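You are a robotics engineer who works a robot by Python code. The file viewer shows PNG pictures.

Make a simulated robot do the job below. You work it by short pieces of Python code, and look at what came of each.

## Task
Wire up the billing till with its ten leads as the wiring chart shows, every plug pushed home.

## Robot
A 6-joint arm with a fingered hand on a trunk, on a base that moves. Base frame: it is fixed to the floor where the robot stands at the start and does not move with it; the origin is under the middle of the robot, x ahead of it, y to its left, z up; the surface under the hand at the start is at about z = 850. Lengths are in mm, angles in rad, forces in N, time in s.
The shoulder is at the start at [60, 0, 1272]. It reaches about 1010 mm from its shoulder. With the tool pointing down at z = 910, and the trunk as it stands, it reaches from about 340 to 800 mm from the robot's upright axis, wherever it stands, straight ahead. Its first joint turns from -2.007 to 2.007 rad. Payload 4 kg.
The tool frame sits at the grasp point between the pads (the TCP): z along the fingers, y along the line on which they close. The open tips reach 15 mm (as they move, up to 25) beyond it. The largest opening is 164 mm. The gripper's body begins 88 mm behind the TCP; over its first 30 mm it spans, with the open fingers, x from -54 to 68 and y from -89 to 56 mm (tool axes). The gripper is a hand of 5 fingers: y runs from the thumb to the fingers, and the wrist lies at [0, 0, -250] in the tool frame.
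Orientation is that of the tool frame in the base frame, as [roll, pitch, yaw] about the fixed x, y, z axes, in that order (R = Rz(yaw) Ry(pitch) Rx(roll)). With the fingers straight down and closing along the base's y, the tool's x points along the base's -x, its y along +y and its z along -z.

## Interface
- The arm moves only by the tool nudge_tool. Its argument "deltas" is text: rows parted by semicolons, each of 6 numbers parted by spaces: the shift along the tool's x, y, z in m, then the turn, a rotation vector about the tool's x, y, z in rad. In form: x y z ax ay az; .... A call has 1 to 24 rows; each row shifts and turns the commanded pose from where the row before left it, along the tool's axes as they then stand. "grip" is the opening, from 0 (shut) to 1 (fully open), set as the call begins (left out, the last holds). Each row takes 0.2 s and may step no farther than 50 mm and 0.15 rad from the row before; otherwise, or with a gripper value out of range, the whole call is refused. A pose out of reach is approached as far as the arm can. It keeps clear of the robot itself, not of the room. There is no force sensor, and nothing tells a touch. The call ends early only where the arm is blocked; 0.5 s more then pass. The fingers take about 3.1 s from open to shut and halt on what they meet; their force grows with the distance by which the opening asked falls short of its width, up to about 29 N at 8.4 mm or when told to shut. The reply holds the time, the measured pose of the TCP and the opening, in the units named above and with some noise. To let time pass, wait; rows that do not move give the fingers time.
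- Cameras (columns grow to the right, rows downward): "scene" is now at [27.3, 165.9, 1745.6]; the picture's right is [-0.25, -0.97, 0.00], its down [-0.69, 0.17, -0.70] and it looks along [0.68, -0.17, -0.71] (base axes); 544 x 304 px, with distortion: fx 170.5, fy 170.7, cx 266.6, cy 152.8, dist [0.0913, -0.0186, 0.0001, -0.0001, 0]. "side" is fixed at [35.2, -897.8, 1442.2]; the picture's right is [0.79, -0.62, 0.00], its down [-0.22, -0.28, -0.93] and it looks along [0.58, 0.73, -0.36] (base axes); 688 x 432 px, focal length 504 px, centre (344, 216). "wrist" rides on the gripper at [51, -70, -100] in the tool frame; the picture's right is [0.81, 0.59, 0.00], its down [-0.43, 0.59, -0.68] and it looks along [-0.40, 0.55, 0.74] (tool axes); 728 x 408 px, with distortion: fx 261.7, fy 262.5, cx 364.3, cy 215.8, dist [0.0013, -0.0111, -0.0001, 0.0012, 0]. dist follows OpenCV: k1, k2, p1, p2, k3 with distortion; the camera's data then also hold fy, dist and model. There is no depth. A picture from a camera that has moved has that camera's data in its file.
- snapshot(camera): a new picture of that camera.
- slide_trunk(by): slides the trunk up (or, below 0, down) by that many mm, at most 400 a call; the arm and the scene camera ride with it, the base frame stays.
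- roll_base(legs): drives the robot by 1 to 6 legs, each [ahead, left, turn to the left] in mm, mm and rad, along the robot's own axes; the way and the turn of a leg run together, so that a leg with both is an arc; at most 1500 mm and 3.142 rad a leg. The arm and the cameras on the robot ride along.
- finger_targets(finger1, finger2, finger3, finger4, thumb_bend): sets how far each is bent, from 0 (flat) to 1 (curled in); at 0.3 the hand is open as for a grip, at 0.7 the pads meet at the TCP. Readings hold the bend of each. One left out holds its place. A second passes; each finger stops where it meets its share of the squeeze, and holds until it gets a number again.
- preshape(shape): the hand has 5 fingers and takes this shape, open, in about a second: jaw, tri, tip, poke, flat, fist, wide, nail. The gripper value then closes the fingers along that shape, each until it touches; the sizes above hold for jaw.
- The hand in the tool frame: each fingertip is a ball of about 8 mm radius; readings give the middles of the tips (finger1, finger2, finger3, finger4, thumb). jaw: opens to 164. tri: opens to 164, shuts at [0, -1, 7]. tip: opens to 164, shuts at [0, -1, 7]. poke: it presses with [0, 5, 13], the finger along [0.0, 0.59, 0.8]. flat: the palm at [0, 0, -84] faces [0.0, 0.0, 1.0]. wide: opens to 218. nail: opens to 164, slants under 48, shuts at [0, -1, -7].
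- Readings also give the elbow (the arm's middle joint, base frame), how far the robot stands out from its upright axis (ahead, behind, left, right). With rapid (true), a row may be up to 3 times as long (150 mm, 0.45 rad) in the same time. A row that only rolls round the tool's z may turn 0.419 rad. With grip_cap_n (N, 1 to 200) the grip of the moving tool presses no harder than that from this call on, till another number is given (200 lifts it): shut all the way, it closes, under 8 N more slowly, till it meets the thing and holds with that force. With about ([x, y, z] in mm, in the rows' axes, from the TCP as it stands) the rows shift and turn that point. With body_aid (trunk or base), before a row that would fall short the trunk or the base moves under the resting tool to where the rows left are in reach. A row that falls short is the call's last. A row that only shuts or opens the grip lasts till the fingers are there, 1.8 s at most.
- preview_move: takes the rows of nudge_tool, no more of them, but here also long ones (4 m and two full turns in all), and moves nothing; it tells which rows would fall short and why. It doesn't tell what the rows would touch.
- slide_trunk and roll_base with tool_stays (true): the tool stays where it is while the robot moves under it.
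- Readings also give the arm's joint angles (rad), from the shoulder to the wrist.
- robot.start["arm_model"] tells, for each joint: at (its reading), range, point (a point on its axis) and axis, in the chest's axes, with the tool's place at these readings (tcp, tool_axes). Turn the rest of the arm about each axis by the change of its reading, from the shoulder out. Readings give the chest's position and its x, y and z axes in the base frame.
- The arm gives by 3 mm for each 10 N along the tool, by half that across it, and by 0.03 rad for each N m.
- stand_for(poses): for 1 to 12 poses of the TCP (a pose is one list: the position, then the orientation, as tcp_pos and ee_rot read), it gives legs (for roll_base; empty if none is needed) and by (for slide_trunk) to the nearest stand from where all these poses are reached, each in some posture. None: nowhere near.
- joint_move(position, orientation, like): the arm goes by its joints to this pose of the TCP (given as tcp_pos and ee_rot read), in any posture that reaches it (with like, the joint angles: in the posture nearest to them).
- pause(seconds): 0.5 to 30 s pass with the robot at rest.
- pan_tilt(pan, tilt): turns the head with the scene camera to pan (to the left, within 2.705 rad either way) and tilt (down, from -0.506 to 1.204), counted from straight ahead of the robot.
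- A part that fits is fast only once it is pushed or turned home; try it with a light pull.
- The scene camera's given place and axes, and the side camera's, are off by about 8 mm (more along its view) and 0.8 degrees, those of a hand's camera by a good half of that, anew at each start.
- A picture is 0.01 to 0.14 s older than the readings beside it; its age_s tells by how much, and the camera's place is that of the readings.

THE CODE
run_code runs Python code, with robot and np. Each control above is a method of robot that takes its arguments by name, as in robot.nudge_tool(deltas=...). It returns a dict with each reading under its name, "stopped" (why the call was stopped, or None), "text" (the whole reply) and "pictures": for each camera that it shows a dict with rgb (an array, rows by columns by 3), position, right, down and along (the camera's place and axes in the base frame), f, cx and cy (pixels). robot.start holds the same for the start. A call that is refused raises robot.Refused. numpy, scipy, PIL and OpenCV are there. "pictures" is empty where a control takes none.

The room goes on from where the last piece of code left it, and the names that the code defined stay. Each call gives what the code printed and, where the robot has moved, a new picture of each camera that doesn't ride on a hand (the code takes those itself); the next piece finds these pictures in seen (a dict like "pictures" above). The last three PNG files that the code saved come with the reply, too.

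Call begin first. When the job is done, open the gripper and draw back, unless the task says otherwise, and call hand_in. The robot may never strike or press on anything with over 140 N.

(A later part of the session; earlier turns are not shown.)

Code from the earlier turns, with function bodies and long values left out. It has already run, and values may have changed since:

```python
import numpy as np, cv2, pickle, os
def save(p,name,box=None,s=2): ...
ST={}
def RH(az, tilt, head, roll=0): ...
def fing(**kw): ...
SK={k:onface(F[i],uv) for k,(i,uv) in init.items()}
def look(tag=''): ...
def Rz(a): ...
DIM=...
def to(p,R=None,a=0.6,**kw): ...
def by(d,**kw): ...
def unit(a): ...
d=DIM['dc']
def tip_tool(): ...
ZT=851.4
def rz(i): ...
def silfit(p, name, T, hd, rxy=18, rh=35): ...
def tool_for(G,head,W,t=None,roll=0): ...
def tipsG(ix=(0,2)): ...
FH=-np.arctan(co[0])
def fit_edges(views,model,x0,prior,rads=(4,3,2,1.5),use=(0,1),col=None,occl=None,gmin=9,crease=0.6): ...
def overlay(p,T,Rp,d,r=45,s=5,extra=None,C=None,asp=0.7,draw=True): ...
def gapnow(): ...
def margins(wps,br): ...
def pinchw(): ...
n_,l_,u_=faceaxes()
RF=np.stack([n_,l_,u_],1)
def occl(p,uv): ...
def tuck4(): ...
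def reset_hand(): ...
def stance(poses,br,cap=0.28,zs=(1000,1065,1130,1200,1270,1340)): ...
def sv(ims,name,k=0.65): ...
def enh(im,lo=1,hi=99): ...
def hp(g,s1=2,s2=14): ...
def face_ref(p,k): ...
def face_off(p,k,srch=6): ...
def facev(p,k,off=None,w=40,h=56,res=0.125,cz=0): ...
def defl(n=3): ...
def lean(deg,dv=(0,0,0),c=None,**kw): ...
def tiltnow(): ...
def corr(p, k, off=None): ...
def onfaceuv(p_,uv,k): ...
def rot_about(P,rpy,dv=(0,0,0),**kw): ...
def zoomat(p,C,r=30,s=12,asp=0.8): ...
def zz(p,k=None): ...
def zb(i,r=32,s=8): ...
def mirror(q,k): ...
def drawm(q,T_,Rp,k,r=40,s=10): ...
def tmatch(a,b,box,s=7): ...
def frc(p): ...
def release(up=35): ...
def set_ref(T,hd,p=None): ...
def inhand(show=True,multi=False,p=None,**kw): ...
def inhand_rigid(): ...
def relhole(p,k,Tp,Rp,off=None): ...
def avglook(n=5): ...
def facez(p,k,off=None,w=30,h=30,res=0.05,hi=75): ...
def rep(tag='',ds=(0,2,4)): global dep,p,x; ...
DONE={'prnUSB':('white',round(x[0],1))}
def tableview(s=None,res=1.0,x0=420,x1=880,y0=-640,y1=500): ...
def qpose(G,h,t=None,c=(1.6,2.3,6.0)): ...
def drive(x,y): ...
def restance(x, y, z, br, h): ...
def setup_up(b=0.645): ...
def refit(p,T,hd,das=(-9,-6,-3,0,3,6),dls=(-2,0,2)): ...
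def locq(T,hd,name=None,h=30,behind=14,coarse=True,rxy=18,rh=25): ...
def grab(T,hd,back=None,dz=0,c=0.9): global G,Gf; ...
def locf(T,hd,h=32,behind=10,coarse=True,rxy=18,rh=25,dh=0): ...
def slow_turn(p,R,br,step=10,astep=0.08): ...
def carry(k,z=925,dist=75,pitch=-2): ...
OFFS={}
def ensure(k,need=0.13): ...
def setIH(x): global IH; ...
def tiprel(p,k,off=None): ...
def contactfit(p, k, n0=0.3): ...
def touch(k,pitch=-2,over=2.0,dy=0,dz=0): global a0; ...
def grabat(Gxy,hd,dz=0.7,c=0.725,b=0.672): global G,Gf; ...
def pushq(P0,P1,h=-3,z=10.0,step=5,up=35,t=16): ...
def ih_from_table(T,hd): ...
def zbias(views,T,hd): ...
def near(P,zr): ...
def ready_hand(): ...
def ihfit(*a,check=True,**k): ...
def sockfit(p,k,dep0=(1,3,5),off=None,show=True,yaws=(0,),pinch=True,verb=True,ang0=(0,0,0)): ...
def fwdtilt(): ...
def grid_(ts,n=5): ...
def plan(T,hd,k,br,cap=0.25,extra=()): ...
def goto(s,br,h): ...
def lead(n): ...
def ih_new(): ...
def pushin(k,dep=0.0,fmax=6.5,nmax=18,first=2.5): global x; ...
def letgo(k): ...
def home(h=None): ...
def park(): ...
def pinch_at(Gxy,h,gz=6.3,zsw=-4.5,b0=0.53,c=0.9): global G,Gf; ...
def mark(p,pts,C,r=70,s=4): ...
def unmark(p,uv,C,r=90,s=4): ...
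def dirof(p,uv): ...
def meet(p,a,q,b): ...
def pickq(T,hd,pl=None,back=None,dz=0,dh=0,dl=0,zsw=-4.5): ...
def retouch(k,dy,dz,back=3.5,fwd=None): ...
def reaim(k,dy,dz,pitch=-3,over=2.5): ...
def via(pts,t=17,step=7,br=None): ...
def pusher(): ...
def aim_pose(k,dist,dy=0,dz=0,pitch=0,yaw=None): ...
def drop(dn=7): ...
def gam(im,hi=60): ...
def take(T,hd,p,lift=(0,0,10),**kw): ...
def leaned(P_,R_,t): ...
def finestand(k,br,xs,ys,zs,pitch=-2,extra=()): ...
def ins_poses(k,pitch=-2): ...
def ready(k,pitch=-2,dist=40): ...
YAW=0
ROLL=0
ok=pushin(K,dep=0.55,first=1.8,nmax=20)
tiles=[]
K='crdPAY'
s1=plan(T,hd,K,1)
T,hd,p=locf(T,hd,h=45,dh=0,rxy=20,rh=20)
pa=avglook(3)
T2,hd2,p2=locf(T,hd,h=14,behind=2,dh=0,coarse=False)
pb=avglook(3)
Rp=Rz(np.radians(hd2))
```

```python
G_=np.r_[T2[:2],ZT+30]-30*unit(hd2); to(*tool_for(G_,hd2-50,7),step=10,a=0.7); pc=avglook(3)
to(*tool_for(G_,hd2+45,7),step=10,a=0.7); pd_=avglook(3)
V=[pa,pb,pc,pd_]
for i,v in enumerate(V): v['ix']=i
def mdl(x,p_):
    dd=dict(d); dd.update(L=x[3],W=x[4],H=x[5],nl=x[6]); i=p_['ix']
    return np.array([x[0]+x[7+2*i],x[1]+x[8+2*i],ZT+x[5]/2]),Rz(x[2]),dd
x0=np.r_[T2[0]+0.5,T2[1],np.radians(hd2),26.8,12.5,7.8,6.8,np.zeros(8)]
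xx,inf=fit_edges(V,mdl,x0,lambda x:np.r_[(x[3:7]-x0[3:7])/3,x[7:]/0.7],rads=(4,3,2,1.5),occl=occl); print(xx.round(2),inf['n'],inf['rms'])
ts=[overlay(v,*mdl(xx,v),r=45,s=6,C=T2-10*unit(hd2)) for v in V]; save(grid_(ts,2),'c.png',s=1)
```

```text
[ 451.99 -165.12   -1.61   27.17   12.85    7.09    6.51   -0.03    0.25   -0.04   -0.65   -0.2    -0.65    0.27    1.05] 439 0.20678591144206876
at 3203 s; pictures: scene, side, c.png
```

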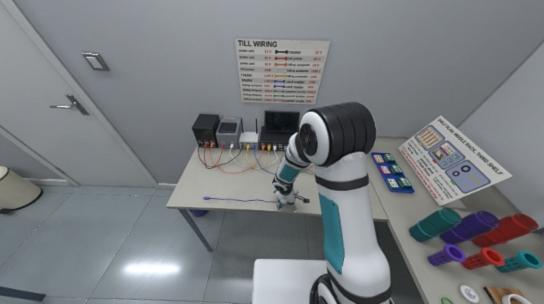

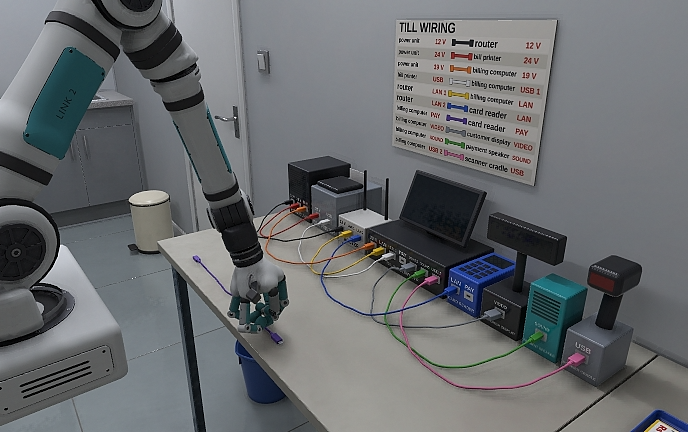

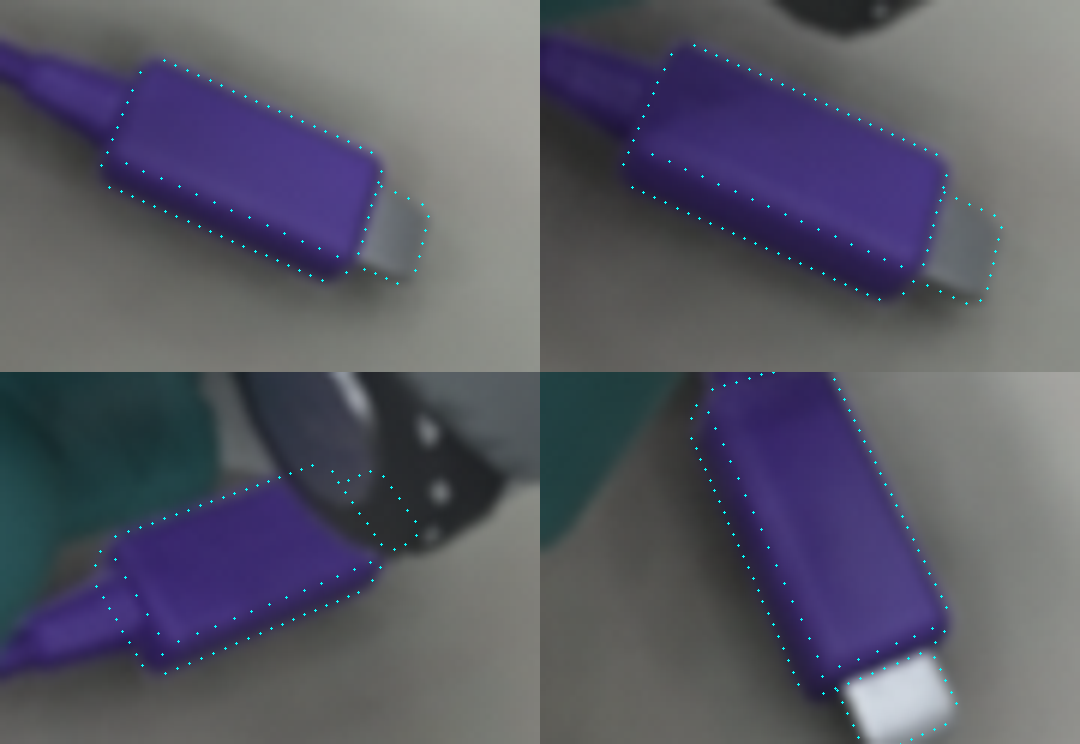

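```python
DIM['usbc'].update(L=27.2,W=12.9,H=7.1,nl=6.6); lead('purple'); print(d)
tiles=[]; T,hd,p=locf(np.array([452,-165.2,855.]),-92,h=30,dh=0,coarse=False)
ok=take(T,hd,p,back=d['L']+6.0,dz=0.0,zsw=-7.5); print(ok)
save(grid_([cv2.resize(enh(t),(480,336)) for t in tiles]),'c.png',s=1)
```

```text
{'L': 27.2, 'W': 12.9, 'H': 7.1, 'nl': 6.6, 'nw': 8.3, 'nh': 2.6}
fit [ 451.8 -165.   855. ] -92.3 125 0.17
 ez 0.3 start [[-7.5, -25.0, 3.5], [-7.7, 25.6, 2.2]] shut [[-1.2, -10.8, 1.6], [-1.4, 8.7, 1.1]] r,z (10.5, -4.6) (9.9, -4.2) gap 19.5 ez 1.9
ih [34.4 -0.2 -3.3] [-3.1  0.8 -2.1] n 120 0.21 sc 60 tip [-18.8 -30.1  11. ] gap 17.6
True
at 3214 s; pictures: scene, side, c.png
```

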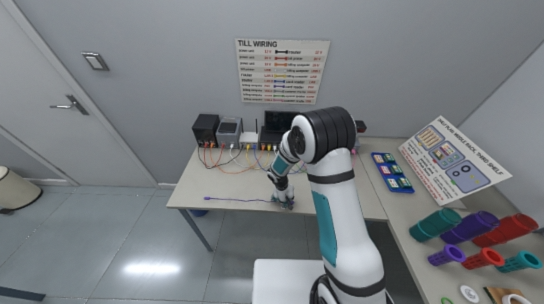

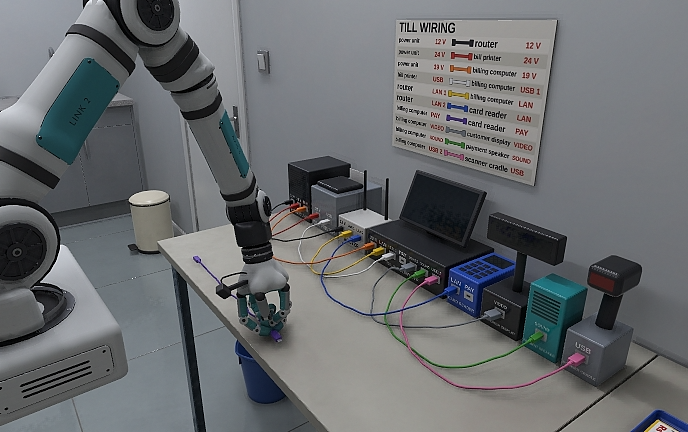

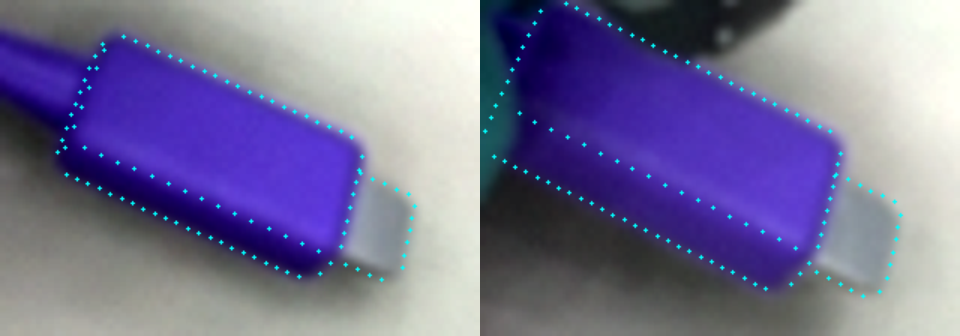

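```python
print(K, YAW, ROLL)
via([(460,-160,905,-90),(560,-280,945,-65),(670,-325,945,-25),(715,-324,935,-8)],step=8,br=1)
ihfit()
```

```text
crdPAY 0 0
via ok, gap 16.1
ih [35.3 -0.4 -3.7] [-9.1 -0.5 -8.7] n 118 0.21 sc 72 tip [-14.7 -33.7  10.5] gap 16.1
at 3225 s; pictures: scene, side
```

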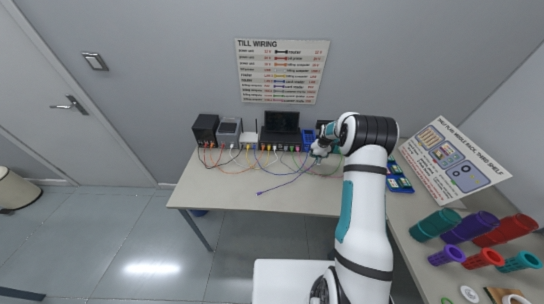

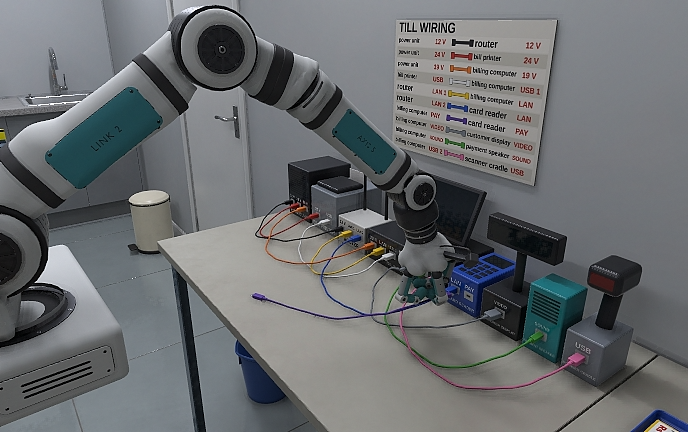

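```python
ensure(K,need=0.08); carry(K,z=925,dist=55); p=ready(K); p=touch(K,over=2.0); x=sockfit(p,K,dep0=(0.5,2,3.5))
```

```text
margins [-0.18, -0.16, -0.08, -0.22] -> (0.09, -60, -250, 1000)
chest [ -17.6 -205.7  998.3] []
base [-61.2, -249.2, -0.003] tcp [717.5, -324.4, 932.4] q [0.101, 0.674, 0.0, 1.185, -0.014, 0.983, -2.464] []
[0.11, 0.12, 0.09, 0.1]
carried, gap 12.7 q [0.178, 0.738, 0.0, 1.121, 0.279, 1.018, -2.894]
ih [39.  -0.4 -3.8] [-4.1  3.9 -3.4] n 50 0.19 sc 33 tip [-19.5 -33.6  15.1] gap 12.7
margins [0.27, 0.22, 0.21] fwd tilt 21.9
ih [38.7 -0.5 -3.4] [  8.3   6.4 -20.7] n 50 0.24 sc 22 tip [ -7.3 -37.9  15.7] gap 12.7
Traceback (most recent call last):
  File "code318", line 1, in <module>
    ensure(K,need=0.08); carry(K,z=925,dist=55); p=ready(K); p=touch(K,over=2.0); x=sockfit(p,K,dep0=(0.5,2,3.5))
                                                   ~~~~~^^^
  File "code283", line 5, in ready
    to(*ps[0],step=6,a=0.7); p,Tp,Rp=ihfit(); off,sc=face_ref(p,k); OFFS[k]=off; print('hole',off,sc); tiles.append(cv2.resize(facev(p,k,off=off),None,fx=0.5,fy=0.5)); return p
                                     ~~~~~^^
  File "code162", line 5, in ihfit
    if check: assert IHS['last']>0.4*IHS['sc'],('plug lost or badly seen',IHS['last'],IHS['sc'])
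                     ^^^^^^^^^^^^^^^^^^^^^^^^^
AssertionError: ('plug lost or badly seen', np.float64(21.768729598609994), np.float64(60.14714239149109))
at 3234 s; pictures: scene, side
```

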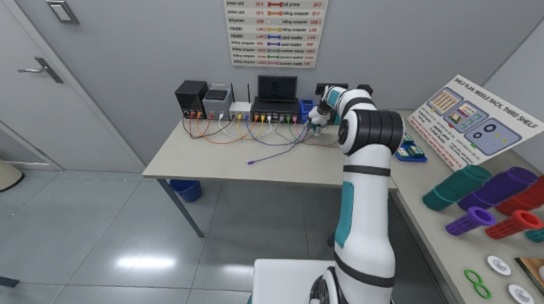

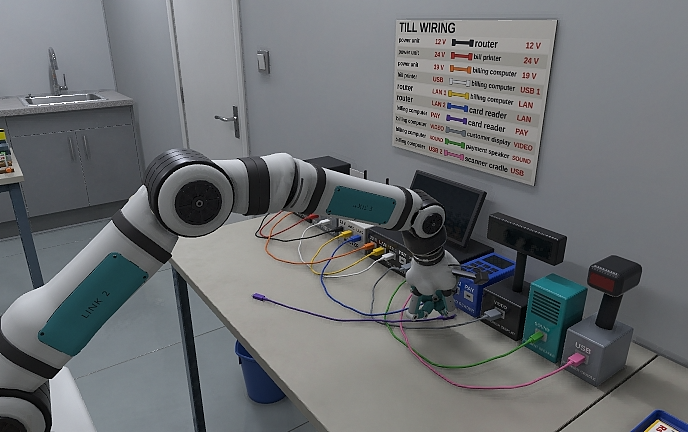

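```python
import inspect
r=robot.snapshot(camera='wrist')
pw=r['pictures']['wrist']
from PIL import Image
im=Image.fromarray(pw['rgb']); im=im.resize((im.width*2,im.height*2),Image.LANCZOS); im.save('a.png')
print(r['text'][:1500])
```

```text
taken
at 3234 s; pictures: a.png
```

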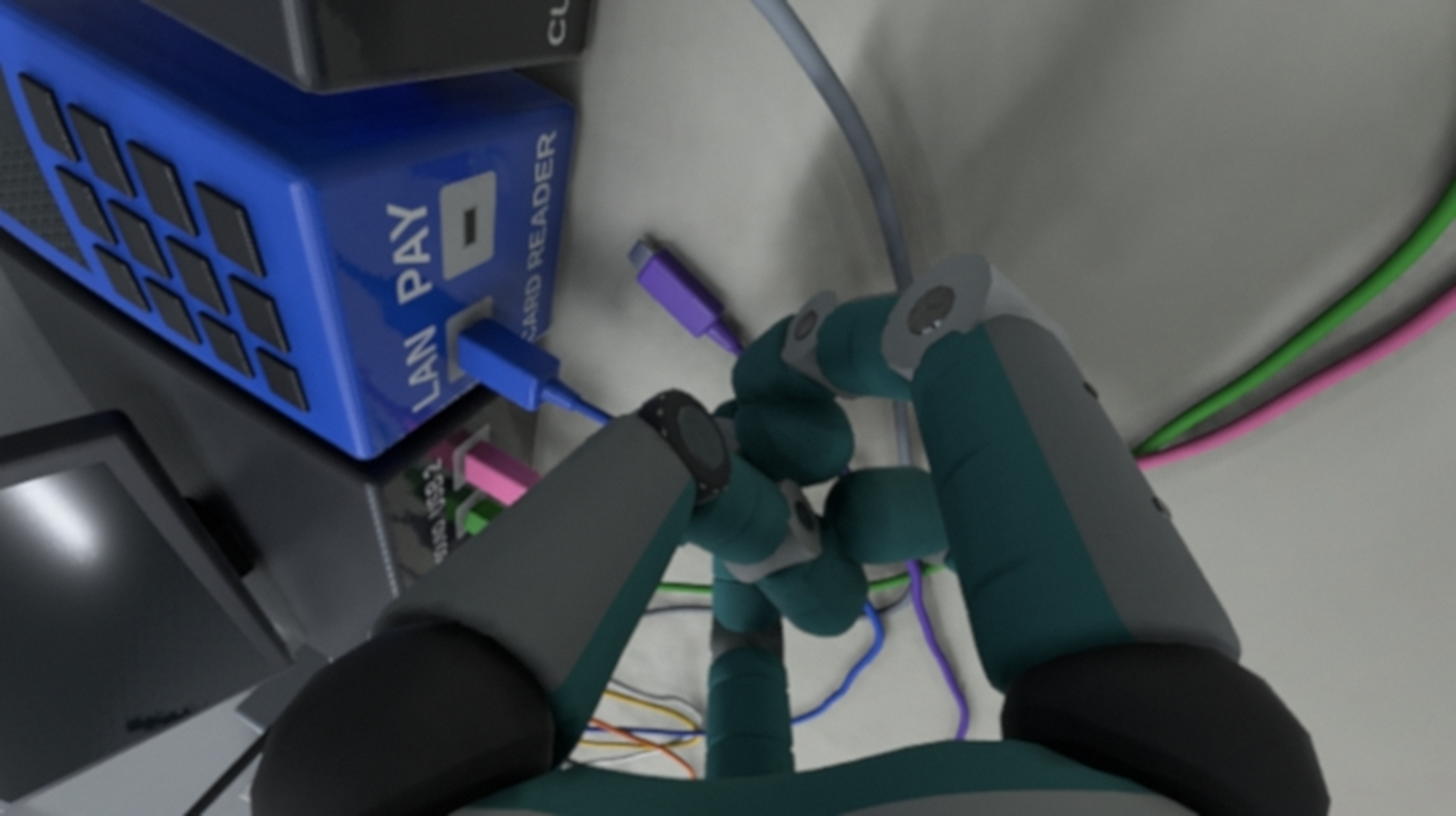

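```python
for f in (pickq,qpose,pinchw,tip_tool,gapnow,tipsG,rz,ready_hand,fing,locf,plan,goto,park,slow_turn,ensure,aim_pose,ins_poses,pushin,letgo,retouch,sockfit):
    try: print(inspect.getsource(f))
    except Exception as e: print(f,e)
print(pinchw(), np.round(tipsG(),1), d)
save(tableview(res=0.75),'a.png',s=1)
```

```text
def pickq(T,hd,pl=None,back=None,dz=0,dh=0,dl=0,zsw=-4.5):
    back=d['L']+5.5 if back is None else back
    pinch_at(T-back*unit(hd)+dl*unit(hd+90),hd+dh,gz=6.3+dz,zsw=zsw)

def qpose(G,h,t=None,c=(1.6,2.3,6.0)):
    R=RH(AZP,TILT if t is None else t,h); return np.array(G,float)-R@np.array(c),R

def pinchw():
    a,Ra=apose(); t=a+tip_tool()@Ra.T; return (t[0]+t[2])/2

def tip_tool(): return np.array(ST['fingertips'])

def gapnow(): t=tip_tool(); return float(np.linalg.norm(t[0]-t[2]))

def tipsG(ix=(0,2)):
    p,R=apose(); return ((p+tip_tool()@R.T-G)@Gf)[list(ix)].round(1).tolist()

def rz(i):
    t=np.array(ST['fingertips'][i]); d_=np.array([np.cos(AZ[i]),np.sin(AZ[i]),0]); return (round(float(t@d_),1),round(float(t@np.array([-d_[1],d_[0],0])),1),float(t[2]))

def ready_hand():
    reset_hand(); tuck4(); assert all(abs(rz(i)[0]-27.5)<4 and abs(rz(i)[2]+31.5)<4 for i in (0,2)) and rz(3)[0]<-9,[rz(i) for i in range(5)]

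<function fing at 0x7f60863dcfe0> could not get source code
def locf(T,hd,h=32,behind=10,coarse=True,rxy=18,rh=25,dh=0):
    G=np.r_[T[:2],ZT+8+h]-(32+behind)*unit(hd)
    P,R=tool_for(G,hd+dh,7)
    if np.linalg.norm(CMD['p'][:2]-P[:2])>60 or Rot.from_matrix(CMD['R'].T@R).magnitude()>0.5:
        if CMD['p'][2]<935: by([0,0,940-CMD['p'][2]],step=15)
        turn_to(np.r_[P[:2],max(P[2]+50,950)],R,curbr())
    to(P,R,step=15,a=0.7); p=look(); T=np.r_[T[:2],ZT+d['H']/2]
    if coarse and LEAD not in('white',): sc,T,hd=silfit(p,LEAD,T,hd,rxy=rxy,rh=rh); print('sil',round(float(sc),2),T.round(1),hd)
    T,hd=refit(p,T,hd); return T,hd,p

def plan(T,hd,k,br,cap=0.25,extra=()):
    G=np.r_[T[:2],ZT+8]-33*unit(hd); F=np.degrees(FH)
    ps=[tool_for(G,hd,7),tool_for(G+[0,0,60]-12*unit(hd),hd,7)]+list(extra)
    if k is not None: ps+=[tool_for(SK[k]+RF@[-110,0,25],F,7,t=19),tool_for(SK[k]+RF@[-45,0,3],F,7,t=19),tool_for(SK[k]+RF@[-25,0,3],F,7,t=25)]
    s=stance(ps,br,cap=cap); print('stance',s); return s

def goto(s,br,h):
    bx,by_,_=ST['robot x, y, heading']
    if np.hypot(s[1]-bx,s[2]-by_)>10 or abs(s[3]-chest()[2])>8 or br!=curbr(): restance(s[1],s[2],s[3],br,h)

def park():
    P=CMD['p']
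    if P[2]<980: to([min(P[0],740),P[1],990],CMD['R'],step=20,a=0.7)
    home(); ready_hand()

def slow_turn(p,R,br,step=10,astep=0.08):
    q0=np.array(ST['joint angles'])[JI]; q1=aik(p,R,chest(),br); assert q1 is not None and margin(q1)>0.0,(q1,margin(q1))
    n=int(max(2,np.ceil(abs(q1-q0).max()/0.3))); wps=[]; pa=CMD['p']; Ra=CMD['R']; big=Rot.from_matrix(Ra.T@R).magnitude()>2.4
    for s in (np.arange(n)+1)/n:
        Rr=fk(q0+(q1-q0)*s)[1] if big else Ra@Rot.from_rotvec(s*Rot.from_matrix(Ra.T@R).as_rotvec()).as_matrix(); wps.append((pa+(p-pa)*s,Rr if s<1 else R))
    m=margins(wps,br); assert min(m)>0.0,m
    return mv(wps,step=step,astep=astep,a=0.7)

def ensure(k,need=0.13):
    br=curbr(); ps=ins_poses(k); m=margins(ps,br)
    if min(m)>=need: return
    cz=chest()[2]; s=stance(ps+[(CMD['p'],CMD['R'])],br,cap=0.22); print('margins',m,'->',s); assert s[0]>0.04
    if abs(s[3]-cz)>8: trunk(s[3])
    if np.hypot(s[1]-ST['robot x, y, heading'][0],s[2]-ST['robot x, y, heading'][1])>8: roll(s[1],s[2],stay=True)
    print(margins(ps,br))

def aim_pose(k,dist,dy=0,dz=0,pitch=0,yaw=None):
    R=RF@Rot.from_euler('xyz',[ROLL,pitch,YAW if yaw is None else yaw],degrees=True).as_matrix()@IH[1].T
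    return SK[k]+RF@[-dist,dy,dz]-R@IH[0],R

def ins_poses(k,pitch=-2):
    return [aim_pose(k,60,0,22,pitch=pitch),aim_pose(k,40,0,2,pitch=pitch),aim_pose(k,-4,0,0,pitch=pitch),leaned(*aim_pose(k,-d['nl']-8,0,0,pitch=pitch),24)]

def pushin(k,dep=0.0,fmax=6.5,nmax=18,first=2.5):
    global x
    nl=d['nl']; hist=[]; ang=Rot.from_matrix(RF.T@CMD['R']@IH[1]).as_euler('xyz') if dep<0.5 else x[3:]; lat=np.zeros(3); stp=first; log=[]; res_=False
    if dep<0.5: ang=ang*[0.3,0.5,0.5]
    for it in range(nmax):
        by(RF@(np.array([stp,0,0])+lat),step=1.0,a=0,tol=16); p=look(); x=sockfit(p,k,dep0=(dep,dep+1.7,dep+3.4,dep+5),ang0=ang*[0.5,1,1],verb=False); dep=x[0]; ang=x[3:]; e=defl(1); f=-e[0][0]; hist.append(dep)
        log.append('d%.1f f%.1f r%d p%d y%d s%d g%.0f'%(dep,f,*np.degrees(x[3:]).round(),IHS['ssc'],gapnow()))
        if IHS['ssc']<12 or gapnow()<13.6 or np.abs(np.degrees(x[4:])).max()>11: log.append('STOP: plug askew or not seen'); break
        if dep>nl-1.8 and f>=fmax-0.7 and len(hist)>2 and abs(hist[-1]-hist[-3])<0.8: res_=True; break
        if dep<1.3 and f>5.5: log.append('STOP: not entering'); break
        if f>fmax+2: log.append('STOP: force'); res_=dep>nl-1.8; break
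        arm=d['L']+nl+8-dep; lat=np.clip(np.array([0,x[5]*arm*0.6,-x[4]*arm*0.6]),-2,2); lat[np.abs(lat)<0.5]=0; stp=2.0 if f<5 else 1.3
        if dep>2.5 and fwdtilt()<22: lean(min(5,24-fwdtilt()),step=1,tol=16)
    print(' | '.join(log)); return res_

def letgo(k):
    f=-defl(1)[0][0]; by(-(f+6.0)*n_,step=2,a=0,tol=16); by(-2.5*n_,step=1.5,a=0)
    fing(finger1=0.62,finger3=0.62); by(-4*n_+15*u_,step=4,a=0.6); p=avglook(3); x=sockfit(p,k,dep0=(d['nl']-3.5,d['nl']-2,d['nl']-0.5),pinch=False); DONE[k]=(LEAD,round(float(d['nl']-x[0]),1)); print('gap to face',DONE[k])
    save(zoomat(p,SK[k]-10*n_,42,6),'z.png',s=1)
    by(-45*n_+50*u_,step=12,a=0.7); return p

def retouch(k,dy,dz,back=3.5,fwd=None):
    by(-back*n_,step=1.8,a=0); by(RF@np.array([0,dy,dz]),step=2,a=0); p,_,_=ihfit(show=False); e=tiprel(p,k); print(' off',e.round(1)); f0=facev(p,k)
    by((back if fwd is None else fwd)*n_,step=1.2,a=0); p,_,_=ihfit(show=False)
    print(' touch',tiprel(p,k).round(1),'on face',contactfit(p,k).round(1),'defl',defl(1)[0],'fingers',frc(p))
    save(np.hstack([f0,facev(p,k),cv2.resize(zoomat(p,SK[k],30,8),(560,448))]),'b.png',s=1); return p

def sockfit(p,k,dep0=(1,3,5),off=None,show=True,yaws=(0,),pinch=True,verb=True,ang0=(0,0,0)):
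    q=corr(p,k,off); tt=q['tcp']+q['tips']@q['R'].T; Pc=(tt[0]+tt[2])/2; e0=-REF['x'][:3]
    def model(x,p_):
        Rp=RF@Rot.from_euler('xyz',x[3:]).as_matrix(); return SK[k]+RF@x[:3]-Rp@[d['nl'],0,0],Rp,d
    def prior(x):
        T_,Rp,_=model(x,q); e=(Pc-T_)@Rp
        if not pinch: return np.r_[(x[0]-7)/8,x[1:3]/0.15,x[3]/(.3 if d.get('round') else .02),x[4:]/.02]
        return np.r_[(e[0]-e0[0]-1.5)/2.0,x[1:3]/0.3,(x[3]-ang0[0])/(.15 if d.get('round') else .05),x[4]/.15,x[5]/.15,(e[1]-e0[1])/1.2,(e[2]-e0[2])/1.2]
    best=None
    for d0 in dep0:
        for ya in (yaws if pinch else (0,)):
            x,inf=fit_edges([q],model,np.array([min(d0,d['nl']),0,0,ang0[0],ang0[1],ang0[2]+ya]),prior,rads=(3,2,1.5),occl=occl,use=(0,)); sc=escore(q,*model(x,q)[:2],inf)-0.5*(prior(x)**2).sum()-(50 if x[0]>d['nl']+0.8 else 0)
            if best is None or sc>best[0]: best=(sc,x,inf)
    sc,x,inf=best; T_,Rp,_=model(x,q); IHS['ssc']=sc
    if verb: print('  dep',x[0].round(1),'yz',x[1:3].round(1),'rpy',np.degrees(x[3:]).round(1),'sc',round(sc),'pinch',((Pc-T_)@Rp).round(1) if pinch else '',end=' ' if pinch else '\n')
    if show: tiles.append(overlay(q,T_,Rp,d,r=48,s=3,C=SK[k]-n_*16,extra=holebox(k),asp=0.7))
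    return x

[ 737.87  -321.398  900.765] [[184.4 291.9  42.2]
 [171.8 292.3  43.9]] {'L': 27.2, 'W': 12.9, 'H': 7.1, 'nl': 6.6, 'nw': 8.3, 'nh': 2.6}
at 3234 s; pictures: a.png
```

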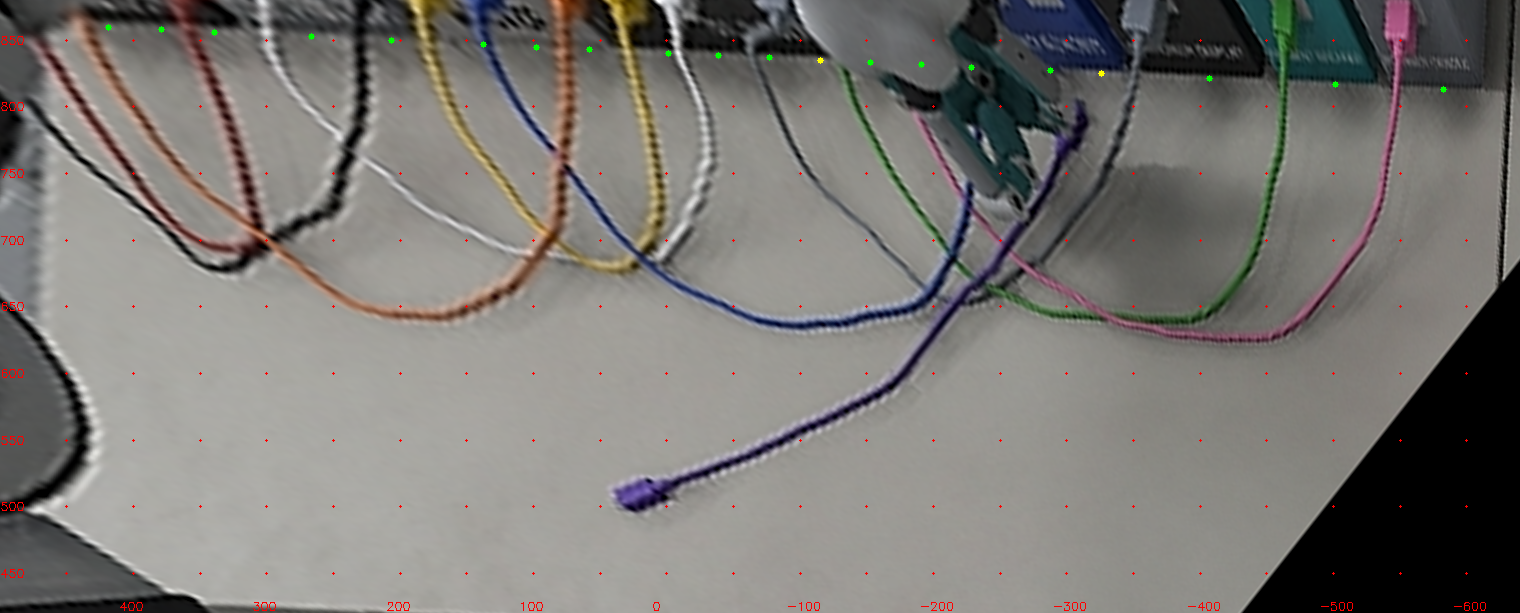

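```python
fing(finger1=0.62,finger3=0.62)
by(-45*n_+60*u_,step=10,a=0.7)
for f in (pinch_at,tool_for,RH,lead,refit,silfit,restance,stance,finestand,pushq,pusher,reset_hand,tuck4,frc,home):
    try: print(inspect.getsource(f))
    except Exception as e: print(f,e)
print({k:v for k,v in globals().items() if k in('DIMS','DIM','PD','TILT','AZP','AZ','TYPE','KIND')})
p=look(); save(p['rgb'],'a.png',s=2)
```

```text
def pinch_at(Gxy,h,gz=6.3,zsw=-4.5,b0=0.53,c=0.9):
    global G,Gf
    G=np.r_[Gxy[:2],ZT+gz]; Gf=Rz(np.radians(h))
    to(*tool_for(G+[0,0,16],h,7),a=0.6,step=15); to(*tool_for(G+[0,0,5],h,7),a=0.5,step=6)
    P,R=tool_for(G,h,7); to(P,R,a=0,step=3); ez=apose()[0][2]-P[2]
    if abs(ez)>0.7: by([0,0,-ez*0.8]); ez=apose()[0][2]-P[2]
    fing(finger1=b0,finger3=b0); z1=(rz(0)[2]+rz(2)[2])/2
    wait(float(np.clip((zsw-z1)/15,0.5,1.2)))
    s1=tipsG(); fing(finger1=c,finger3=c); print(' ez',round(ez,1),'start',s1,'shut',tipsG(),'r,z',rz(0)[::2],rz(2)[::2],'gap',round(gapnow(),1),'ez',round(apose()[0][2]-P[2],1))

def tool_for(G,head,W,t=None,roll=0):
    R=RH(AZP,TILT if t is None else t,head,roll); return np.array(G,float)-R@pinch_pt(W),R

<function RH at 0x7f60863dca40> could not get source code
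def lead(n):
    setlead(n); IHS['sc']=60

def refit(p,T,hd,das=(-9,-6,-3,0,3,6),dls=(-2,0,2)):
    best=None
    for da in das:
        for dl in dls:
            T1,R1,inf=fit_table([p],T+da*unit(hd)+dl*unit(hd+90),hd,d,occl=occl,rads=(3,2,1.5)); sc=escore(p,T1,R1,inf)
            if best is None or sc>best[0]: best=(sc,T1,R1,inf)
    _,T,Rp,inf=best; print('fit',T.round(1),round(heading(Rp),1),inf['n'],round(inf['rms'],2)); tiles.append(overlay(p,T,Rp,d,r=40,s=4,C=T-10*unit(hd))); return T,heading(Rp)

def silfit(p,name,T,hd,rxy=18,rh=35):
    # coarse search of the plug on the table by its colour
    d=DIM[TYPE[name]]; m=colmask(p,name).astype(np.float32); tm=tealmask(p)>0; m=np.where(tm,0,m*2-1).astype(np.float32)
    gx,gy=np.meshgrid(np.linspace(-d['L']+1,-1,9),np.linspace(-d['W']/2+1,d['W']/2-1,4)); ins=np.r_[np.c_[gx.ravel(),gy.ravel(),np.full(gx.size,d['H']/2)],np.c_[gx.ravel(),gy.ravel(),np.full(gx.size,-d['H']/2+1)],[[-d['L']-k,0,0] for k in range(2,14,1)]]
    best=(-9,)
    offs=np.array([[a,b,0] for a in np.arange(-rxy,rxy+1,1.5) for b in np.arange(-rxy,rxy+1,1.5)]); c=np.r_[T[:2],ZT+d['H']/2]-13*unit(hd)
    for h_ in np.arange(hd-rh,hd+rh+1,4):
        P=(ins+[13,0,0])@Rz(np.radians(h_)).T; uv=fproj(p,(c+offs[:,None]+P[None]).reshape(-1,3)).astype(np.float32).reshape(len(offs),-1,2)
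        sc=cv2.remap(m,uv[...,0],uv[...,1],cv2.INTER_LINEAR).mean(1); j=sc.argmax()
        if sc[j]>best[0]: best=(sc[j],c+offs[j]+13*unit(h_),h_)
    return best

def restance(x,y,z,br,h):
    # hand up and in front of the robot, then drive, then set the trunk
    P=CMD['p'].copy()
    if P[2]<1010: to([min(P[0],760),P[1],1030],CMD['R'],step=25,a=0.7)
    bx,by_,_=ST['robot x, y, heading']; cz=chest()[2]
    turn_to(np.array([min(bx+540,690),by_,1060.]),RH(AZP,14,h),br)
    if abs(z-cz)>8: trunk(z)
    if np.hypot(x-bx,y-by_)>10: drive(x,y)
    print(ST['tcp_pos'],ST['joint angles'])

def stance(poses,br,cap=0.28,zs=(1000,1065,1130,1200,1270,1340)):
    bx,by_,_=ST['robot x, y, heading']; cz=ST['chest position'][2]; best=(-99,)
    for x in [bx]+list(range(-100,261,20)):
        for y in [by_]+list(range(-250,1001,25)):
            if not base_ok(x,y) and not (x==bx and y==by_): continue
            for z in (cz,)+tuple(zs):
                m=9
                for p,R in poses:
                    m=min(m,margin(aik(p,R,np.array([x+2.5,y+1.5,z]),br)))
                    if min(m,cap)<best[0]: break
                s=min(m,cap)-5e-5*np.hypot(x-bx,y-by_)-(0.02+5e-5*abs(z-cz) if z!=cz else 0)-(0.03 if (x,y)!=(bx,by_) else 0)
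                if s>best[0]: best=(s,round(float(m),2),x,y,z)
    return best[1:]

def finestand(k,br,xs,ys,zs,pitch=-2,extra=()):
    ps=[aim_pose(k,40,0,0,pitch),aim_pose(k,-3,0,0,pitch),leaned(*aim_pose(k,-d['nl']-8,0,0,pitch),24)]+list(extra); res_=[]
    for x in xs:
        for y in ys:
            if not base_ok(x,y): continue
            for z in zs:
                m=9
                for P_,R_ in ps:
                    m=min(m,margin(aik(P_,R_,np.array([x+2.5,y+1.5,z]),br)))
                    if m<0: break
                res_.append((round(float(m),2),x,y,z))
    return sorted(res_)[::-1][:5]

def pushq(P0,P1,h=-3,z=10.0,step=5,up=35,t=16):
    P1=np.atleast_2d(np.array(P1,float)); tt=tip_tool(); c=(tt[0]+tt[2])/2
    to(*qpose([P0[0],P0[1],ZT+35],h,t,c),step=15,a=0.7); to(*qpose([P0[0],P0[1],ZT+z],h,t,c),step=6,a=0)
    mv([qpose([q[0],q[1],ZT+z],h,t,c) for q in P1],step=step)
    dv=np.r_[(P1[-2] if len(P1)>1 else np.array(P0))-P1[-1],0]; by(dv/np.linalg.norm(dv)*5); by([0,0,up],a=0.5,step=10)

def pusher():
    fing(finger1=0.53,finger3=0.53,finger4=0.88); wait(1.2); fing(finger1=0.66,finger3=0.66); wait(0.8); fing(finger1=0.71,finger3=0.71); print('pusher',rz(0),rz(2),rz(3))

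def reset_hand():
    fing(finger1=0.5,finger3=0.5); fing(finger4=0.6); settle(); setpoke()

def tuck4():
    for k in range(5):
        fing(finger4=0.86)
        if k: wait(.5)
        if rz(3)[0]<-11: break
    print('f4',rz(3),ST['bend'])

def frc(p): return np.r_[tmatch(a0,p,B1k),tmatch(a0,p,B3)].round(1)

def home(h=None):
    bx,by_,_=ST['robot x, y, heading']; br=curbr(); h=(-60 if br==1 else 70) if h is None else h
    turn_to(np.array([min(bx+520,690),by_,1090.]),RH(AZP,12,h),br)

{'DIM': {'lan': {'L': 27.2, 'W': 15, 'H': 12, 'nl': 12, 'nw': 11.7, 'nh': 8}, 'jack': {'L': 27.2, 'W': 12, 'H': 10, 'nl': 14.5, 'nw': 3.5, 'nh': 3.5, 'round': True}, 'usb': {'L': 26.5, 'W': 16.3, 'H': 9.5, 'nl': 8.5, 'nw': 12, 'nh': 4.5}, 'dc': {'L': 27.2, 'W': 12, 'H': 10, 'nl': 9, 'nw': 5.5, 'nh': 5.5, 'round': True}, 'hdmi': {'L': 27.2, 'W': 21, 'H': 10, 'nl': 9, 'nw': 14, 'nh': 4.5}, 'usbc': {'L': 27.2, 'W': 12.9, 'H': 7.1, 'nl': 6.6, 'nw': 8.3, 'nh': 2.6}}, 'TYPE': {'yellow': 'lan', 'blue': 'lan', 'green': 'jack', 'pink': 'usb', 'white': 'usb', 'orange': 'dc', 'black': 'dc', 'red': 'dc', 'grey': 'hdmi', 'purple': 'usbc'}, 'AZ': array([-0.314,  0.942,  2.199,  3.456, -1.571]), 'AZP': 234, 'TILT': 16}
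at 3237 s; pictures: scene, side, a.png
```

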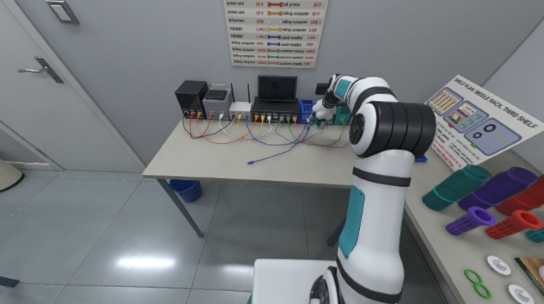

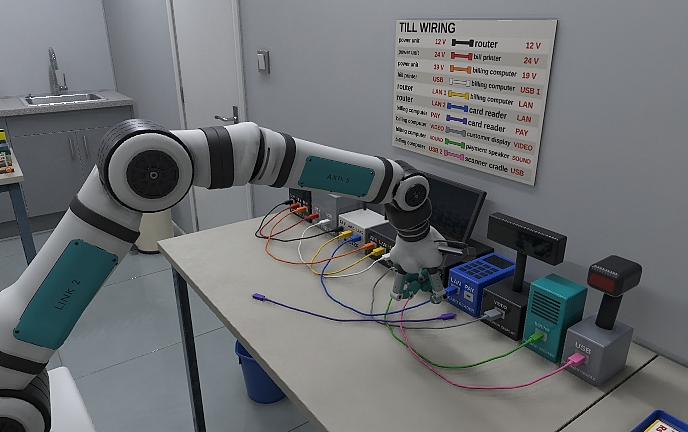

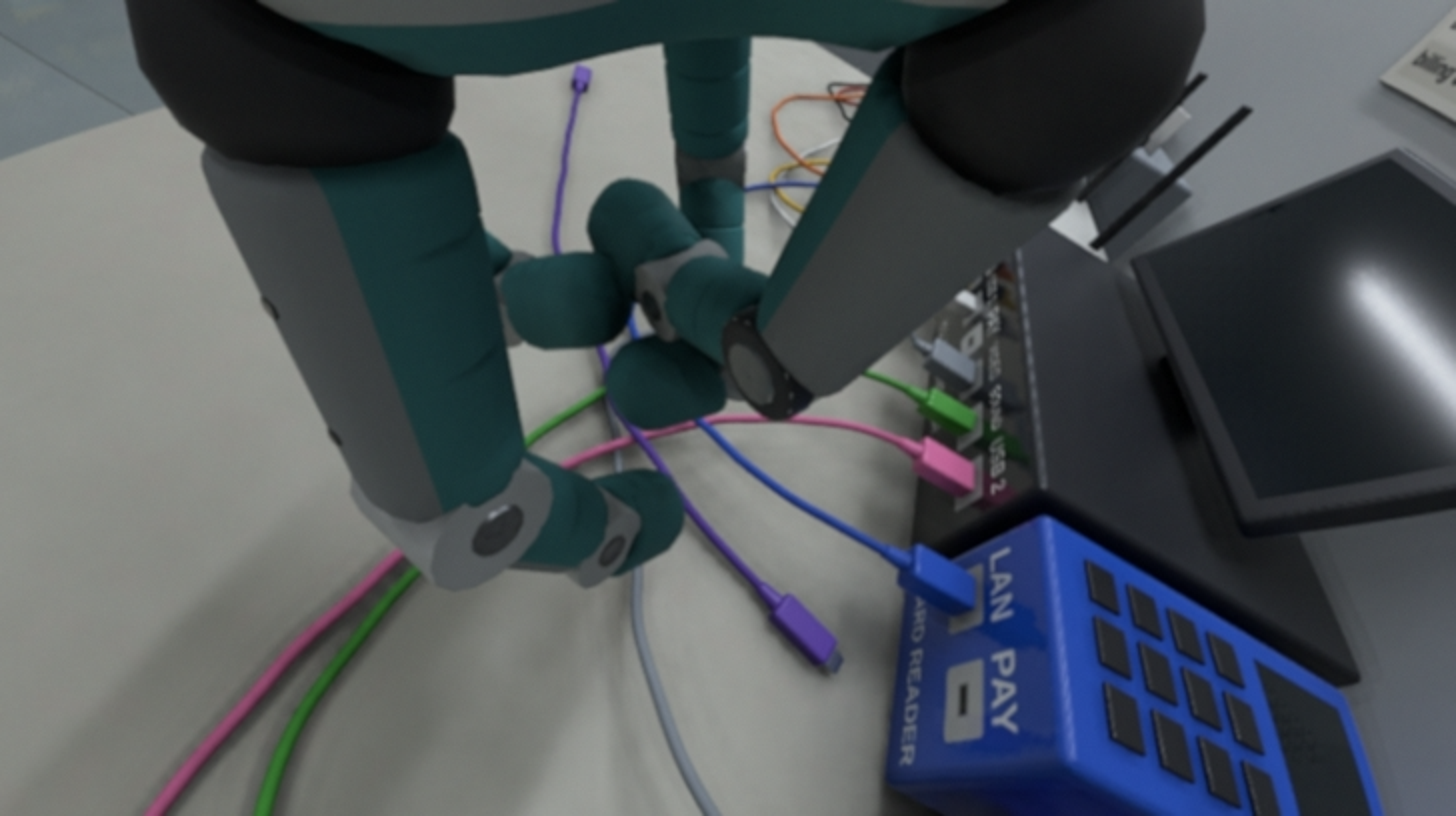

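```python
F=np.degrees(FH)
ps=[tool_for(SK['dspVID']+RF@[-75,0,55],F,7,t=21),tool_for(SK['dspVID']+RF@[-44,0,22],F,7,t=21)]
print(margins(ps,1))
print(DONE, OFFS.get('dspVID'))
```

```text
[0.26, 0.15]
{'prnUSB': ('white', np.float64(8.1)), 'cmpU1': ('white', 0.4), 'dspVID': ('grey', 0.8), 'pwr24': ('red', 0.4), 'prn24': ('red', -0.1), 'pwr12': ('black', 0.7), 'cmpVID': ('grey', 0.3), 'spkSND': ('green', -0.1), 'cmpSND': ('green', 0.1), 'cmpLAN': ('yellow', 0.0), 'rtrL1': ('yellow', 0.0), 'rtr12': ('black', -0.2), 'scnUSB': ('pink', 0.8), 'cmpU2': ('pink', 0.5), 'crdLAN': ('blue', 0.1), 'rtrL2': ('blue', 0.2), 'pwr19': ('orange', 0.3), 'cmp19': ('orange', 0.0)} [ 0.    2.26 -1.82]
at 3237 s; pictures: none, as the robot has not moved
```

```python
to(*ps[0],step=10,a=0.7); to(*ps[1],step=6,a=0.7)
lead('grey'); tiles.clear()
p=avglook(4); x=sockfit(p,'dspVID',dep0=(5.5,7,8.5),pinch=False); print('gap',d['nl']-x[0], face_off(p,'dspVID'))
save(np.hstack([zoomat(p,SK['dspVID']-10*n_,42,8)]),'z.png',s=1)
save(tiles[-1],'b.png',s=2)
save(p['rgb'],'a.png',s=2)
```

```text
dep 7.9 yz [0. 0.] rpy [ 0.5 -0.6  0.4] sc 19 pinch 
gap 1.0737678848361139 (array([ 0.  ,  0.75, -1.25]), 0.74)
at 3242 s; pictures: scene, side, z.png, b.png, a.png
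```

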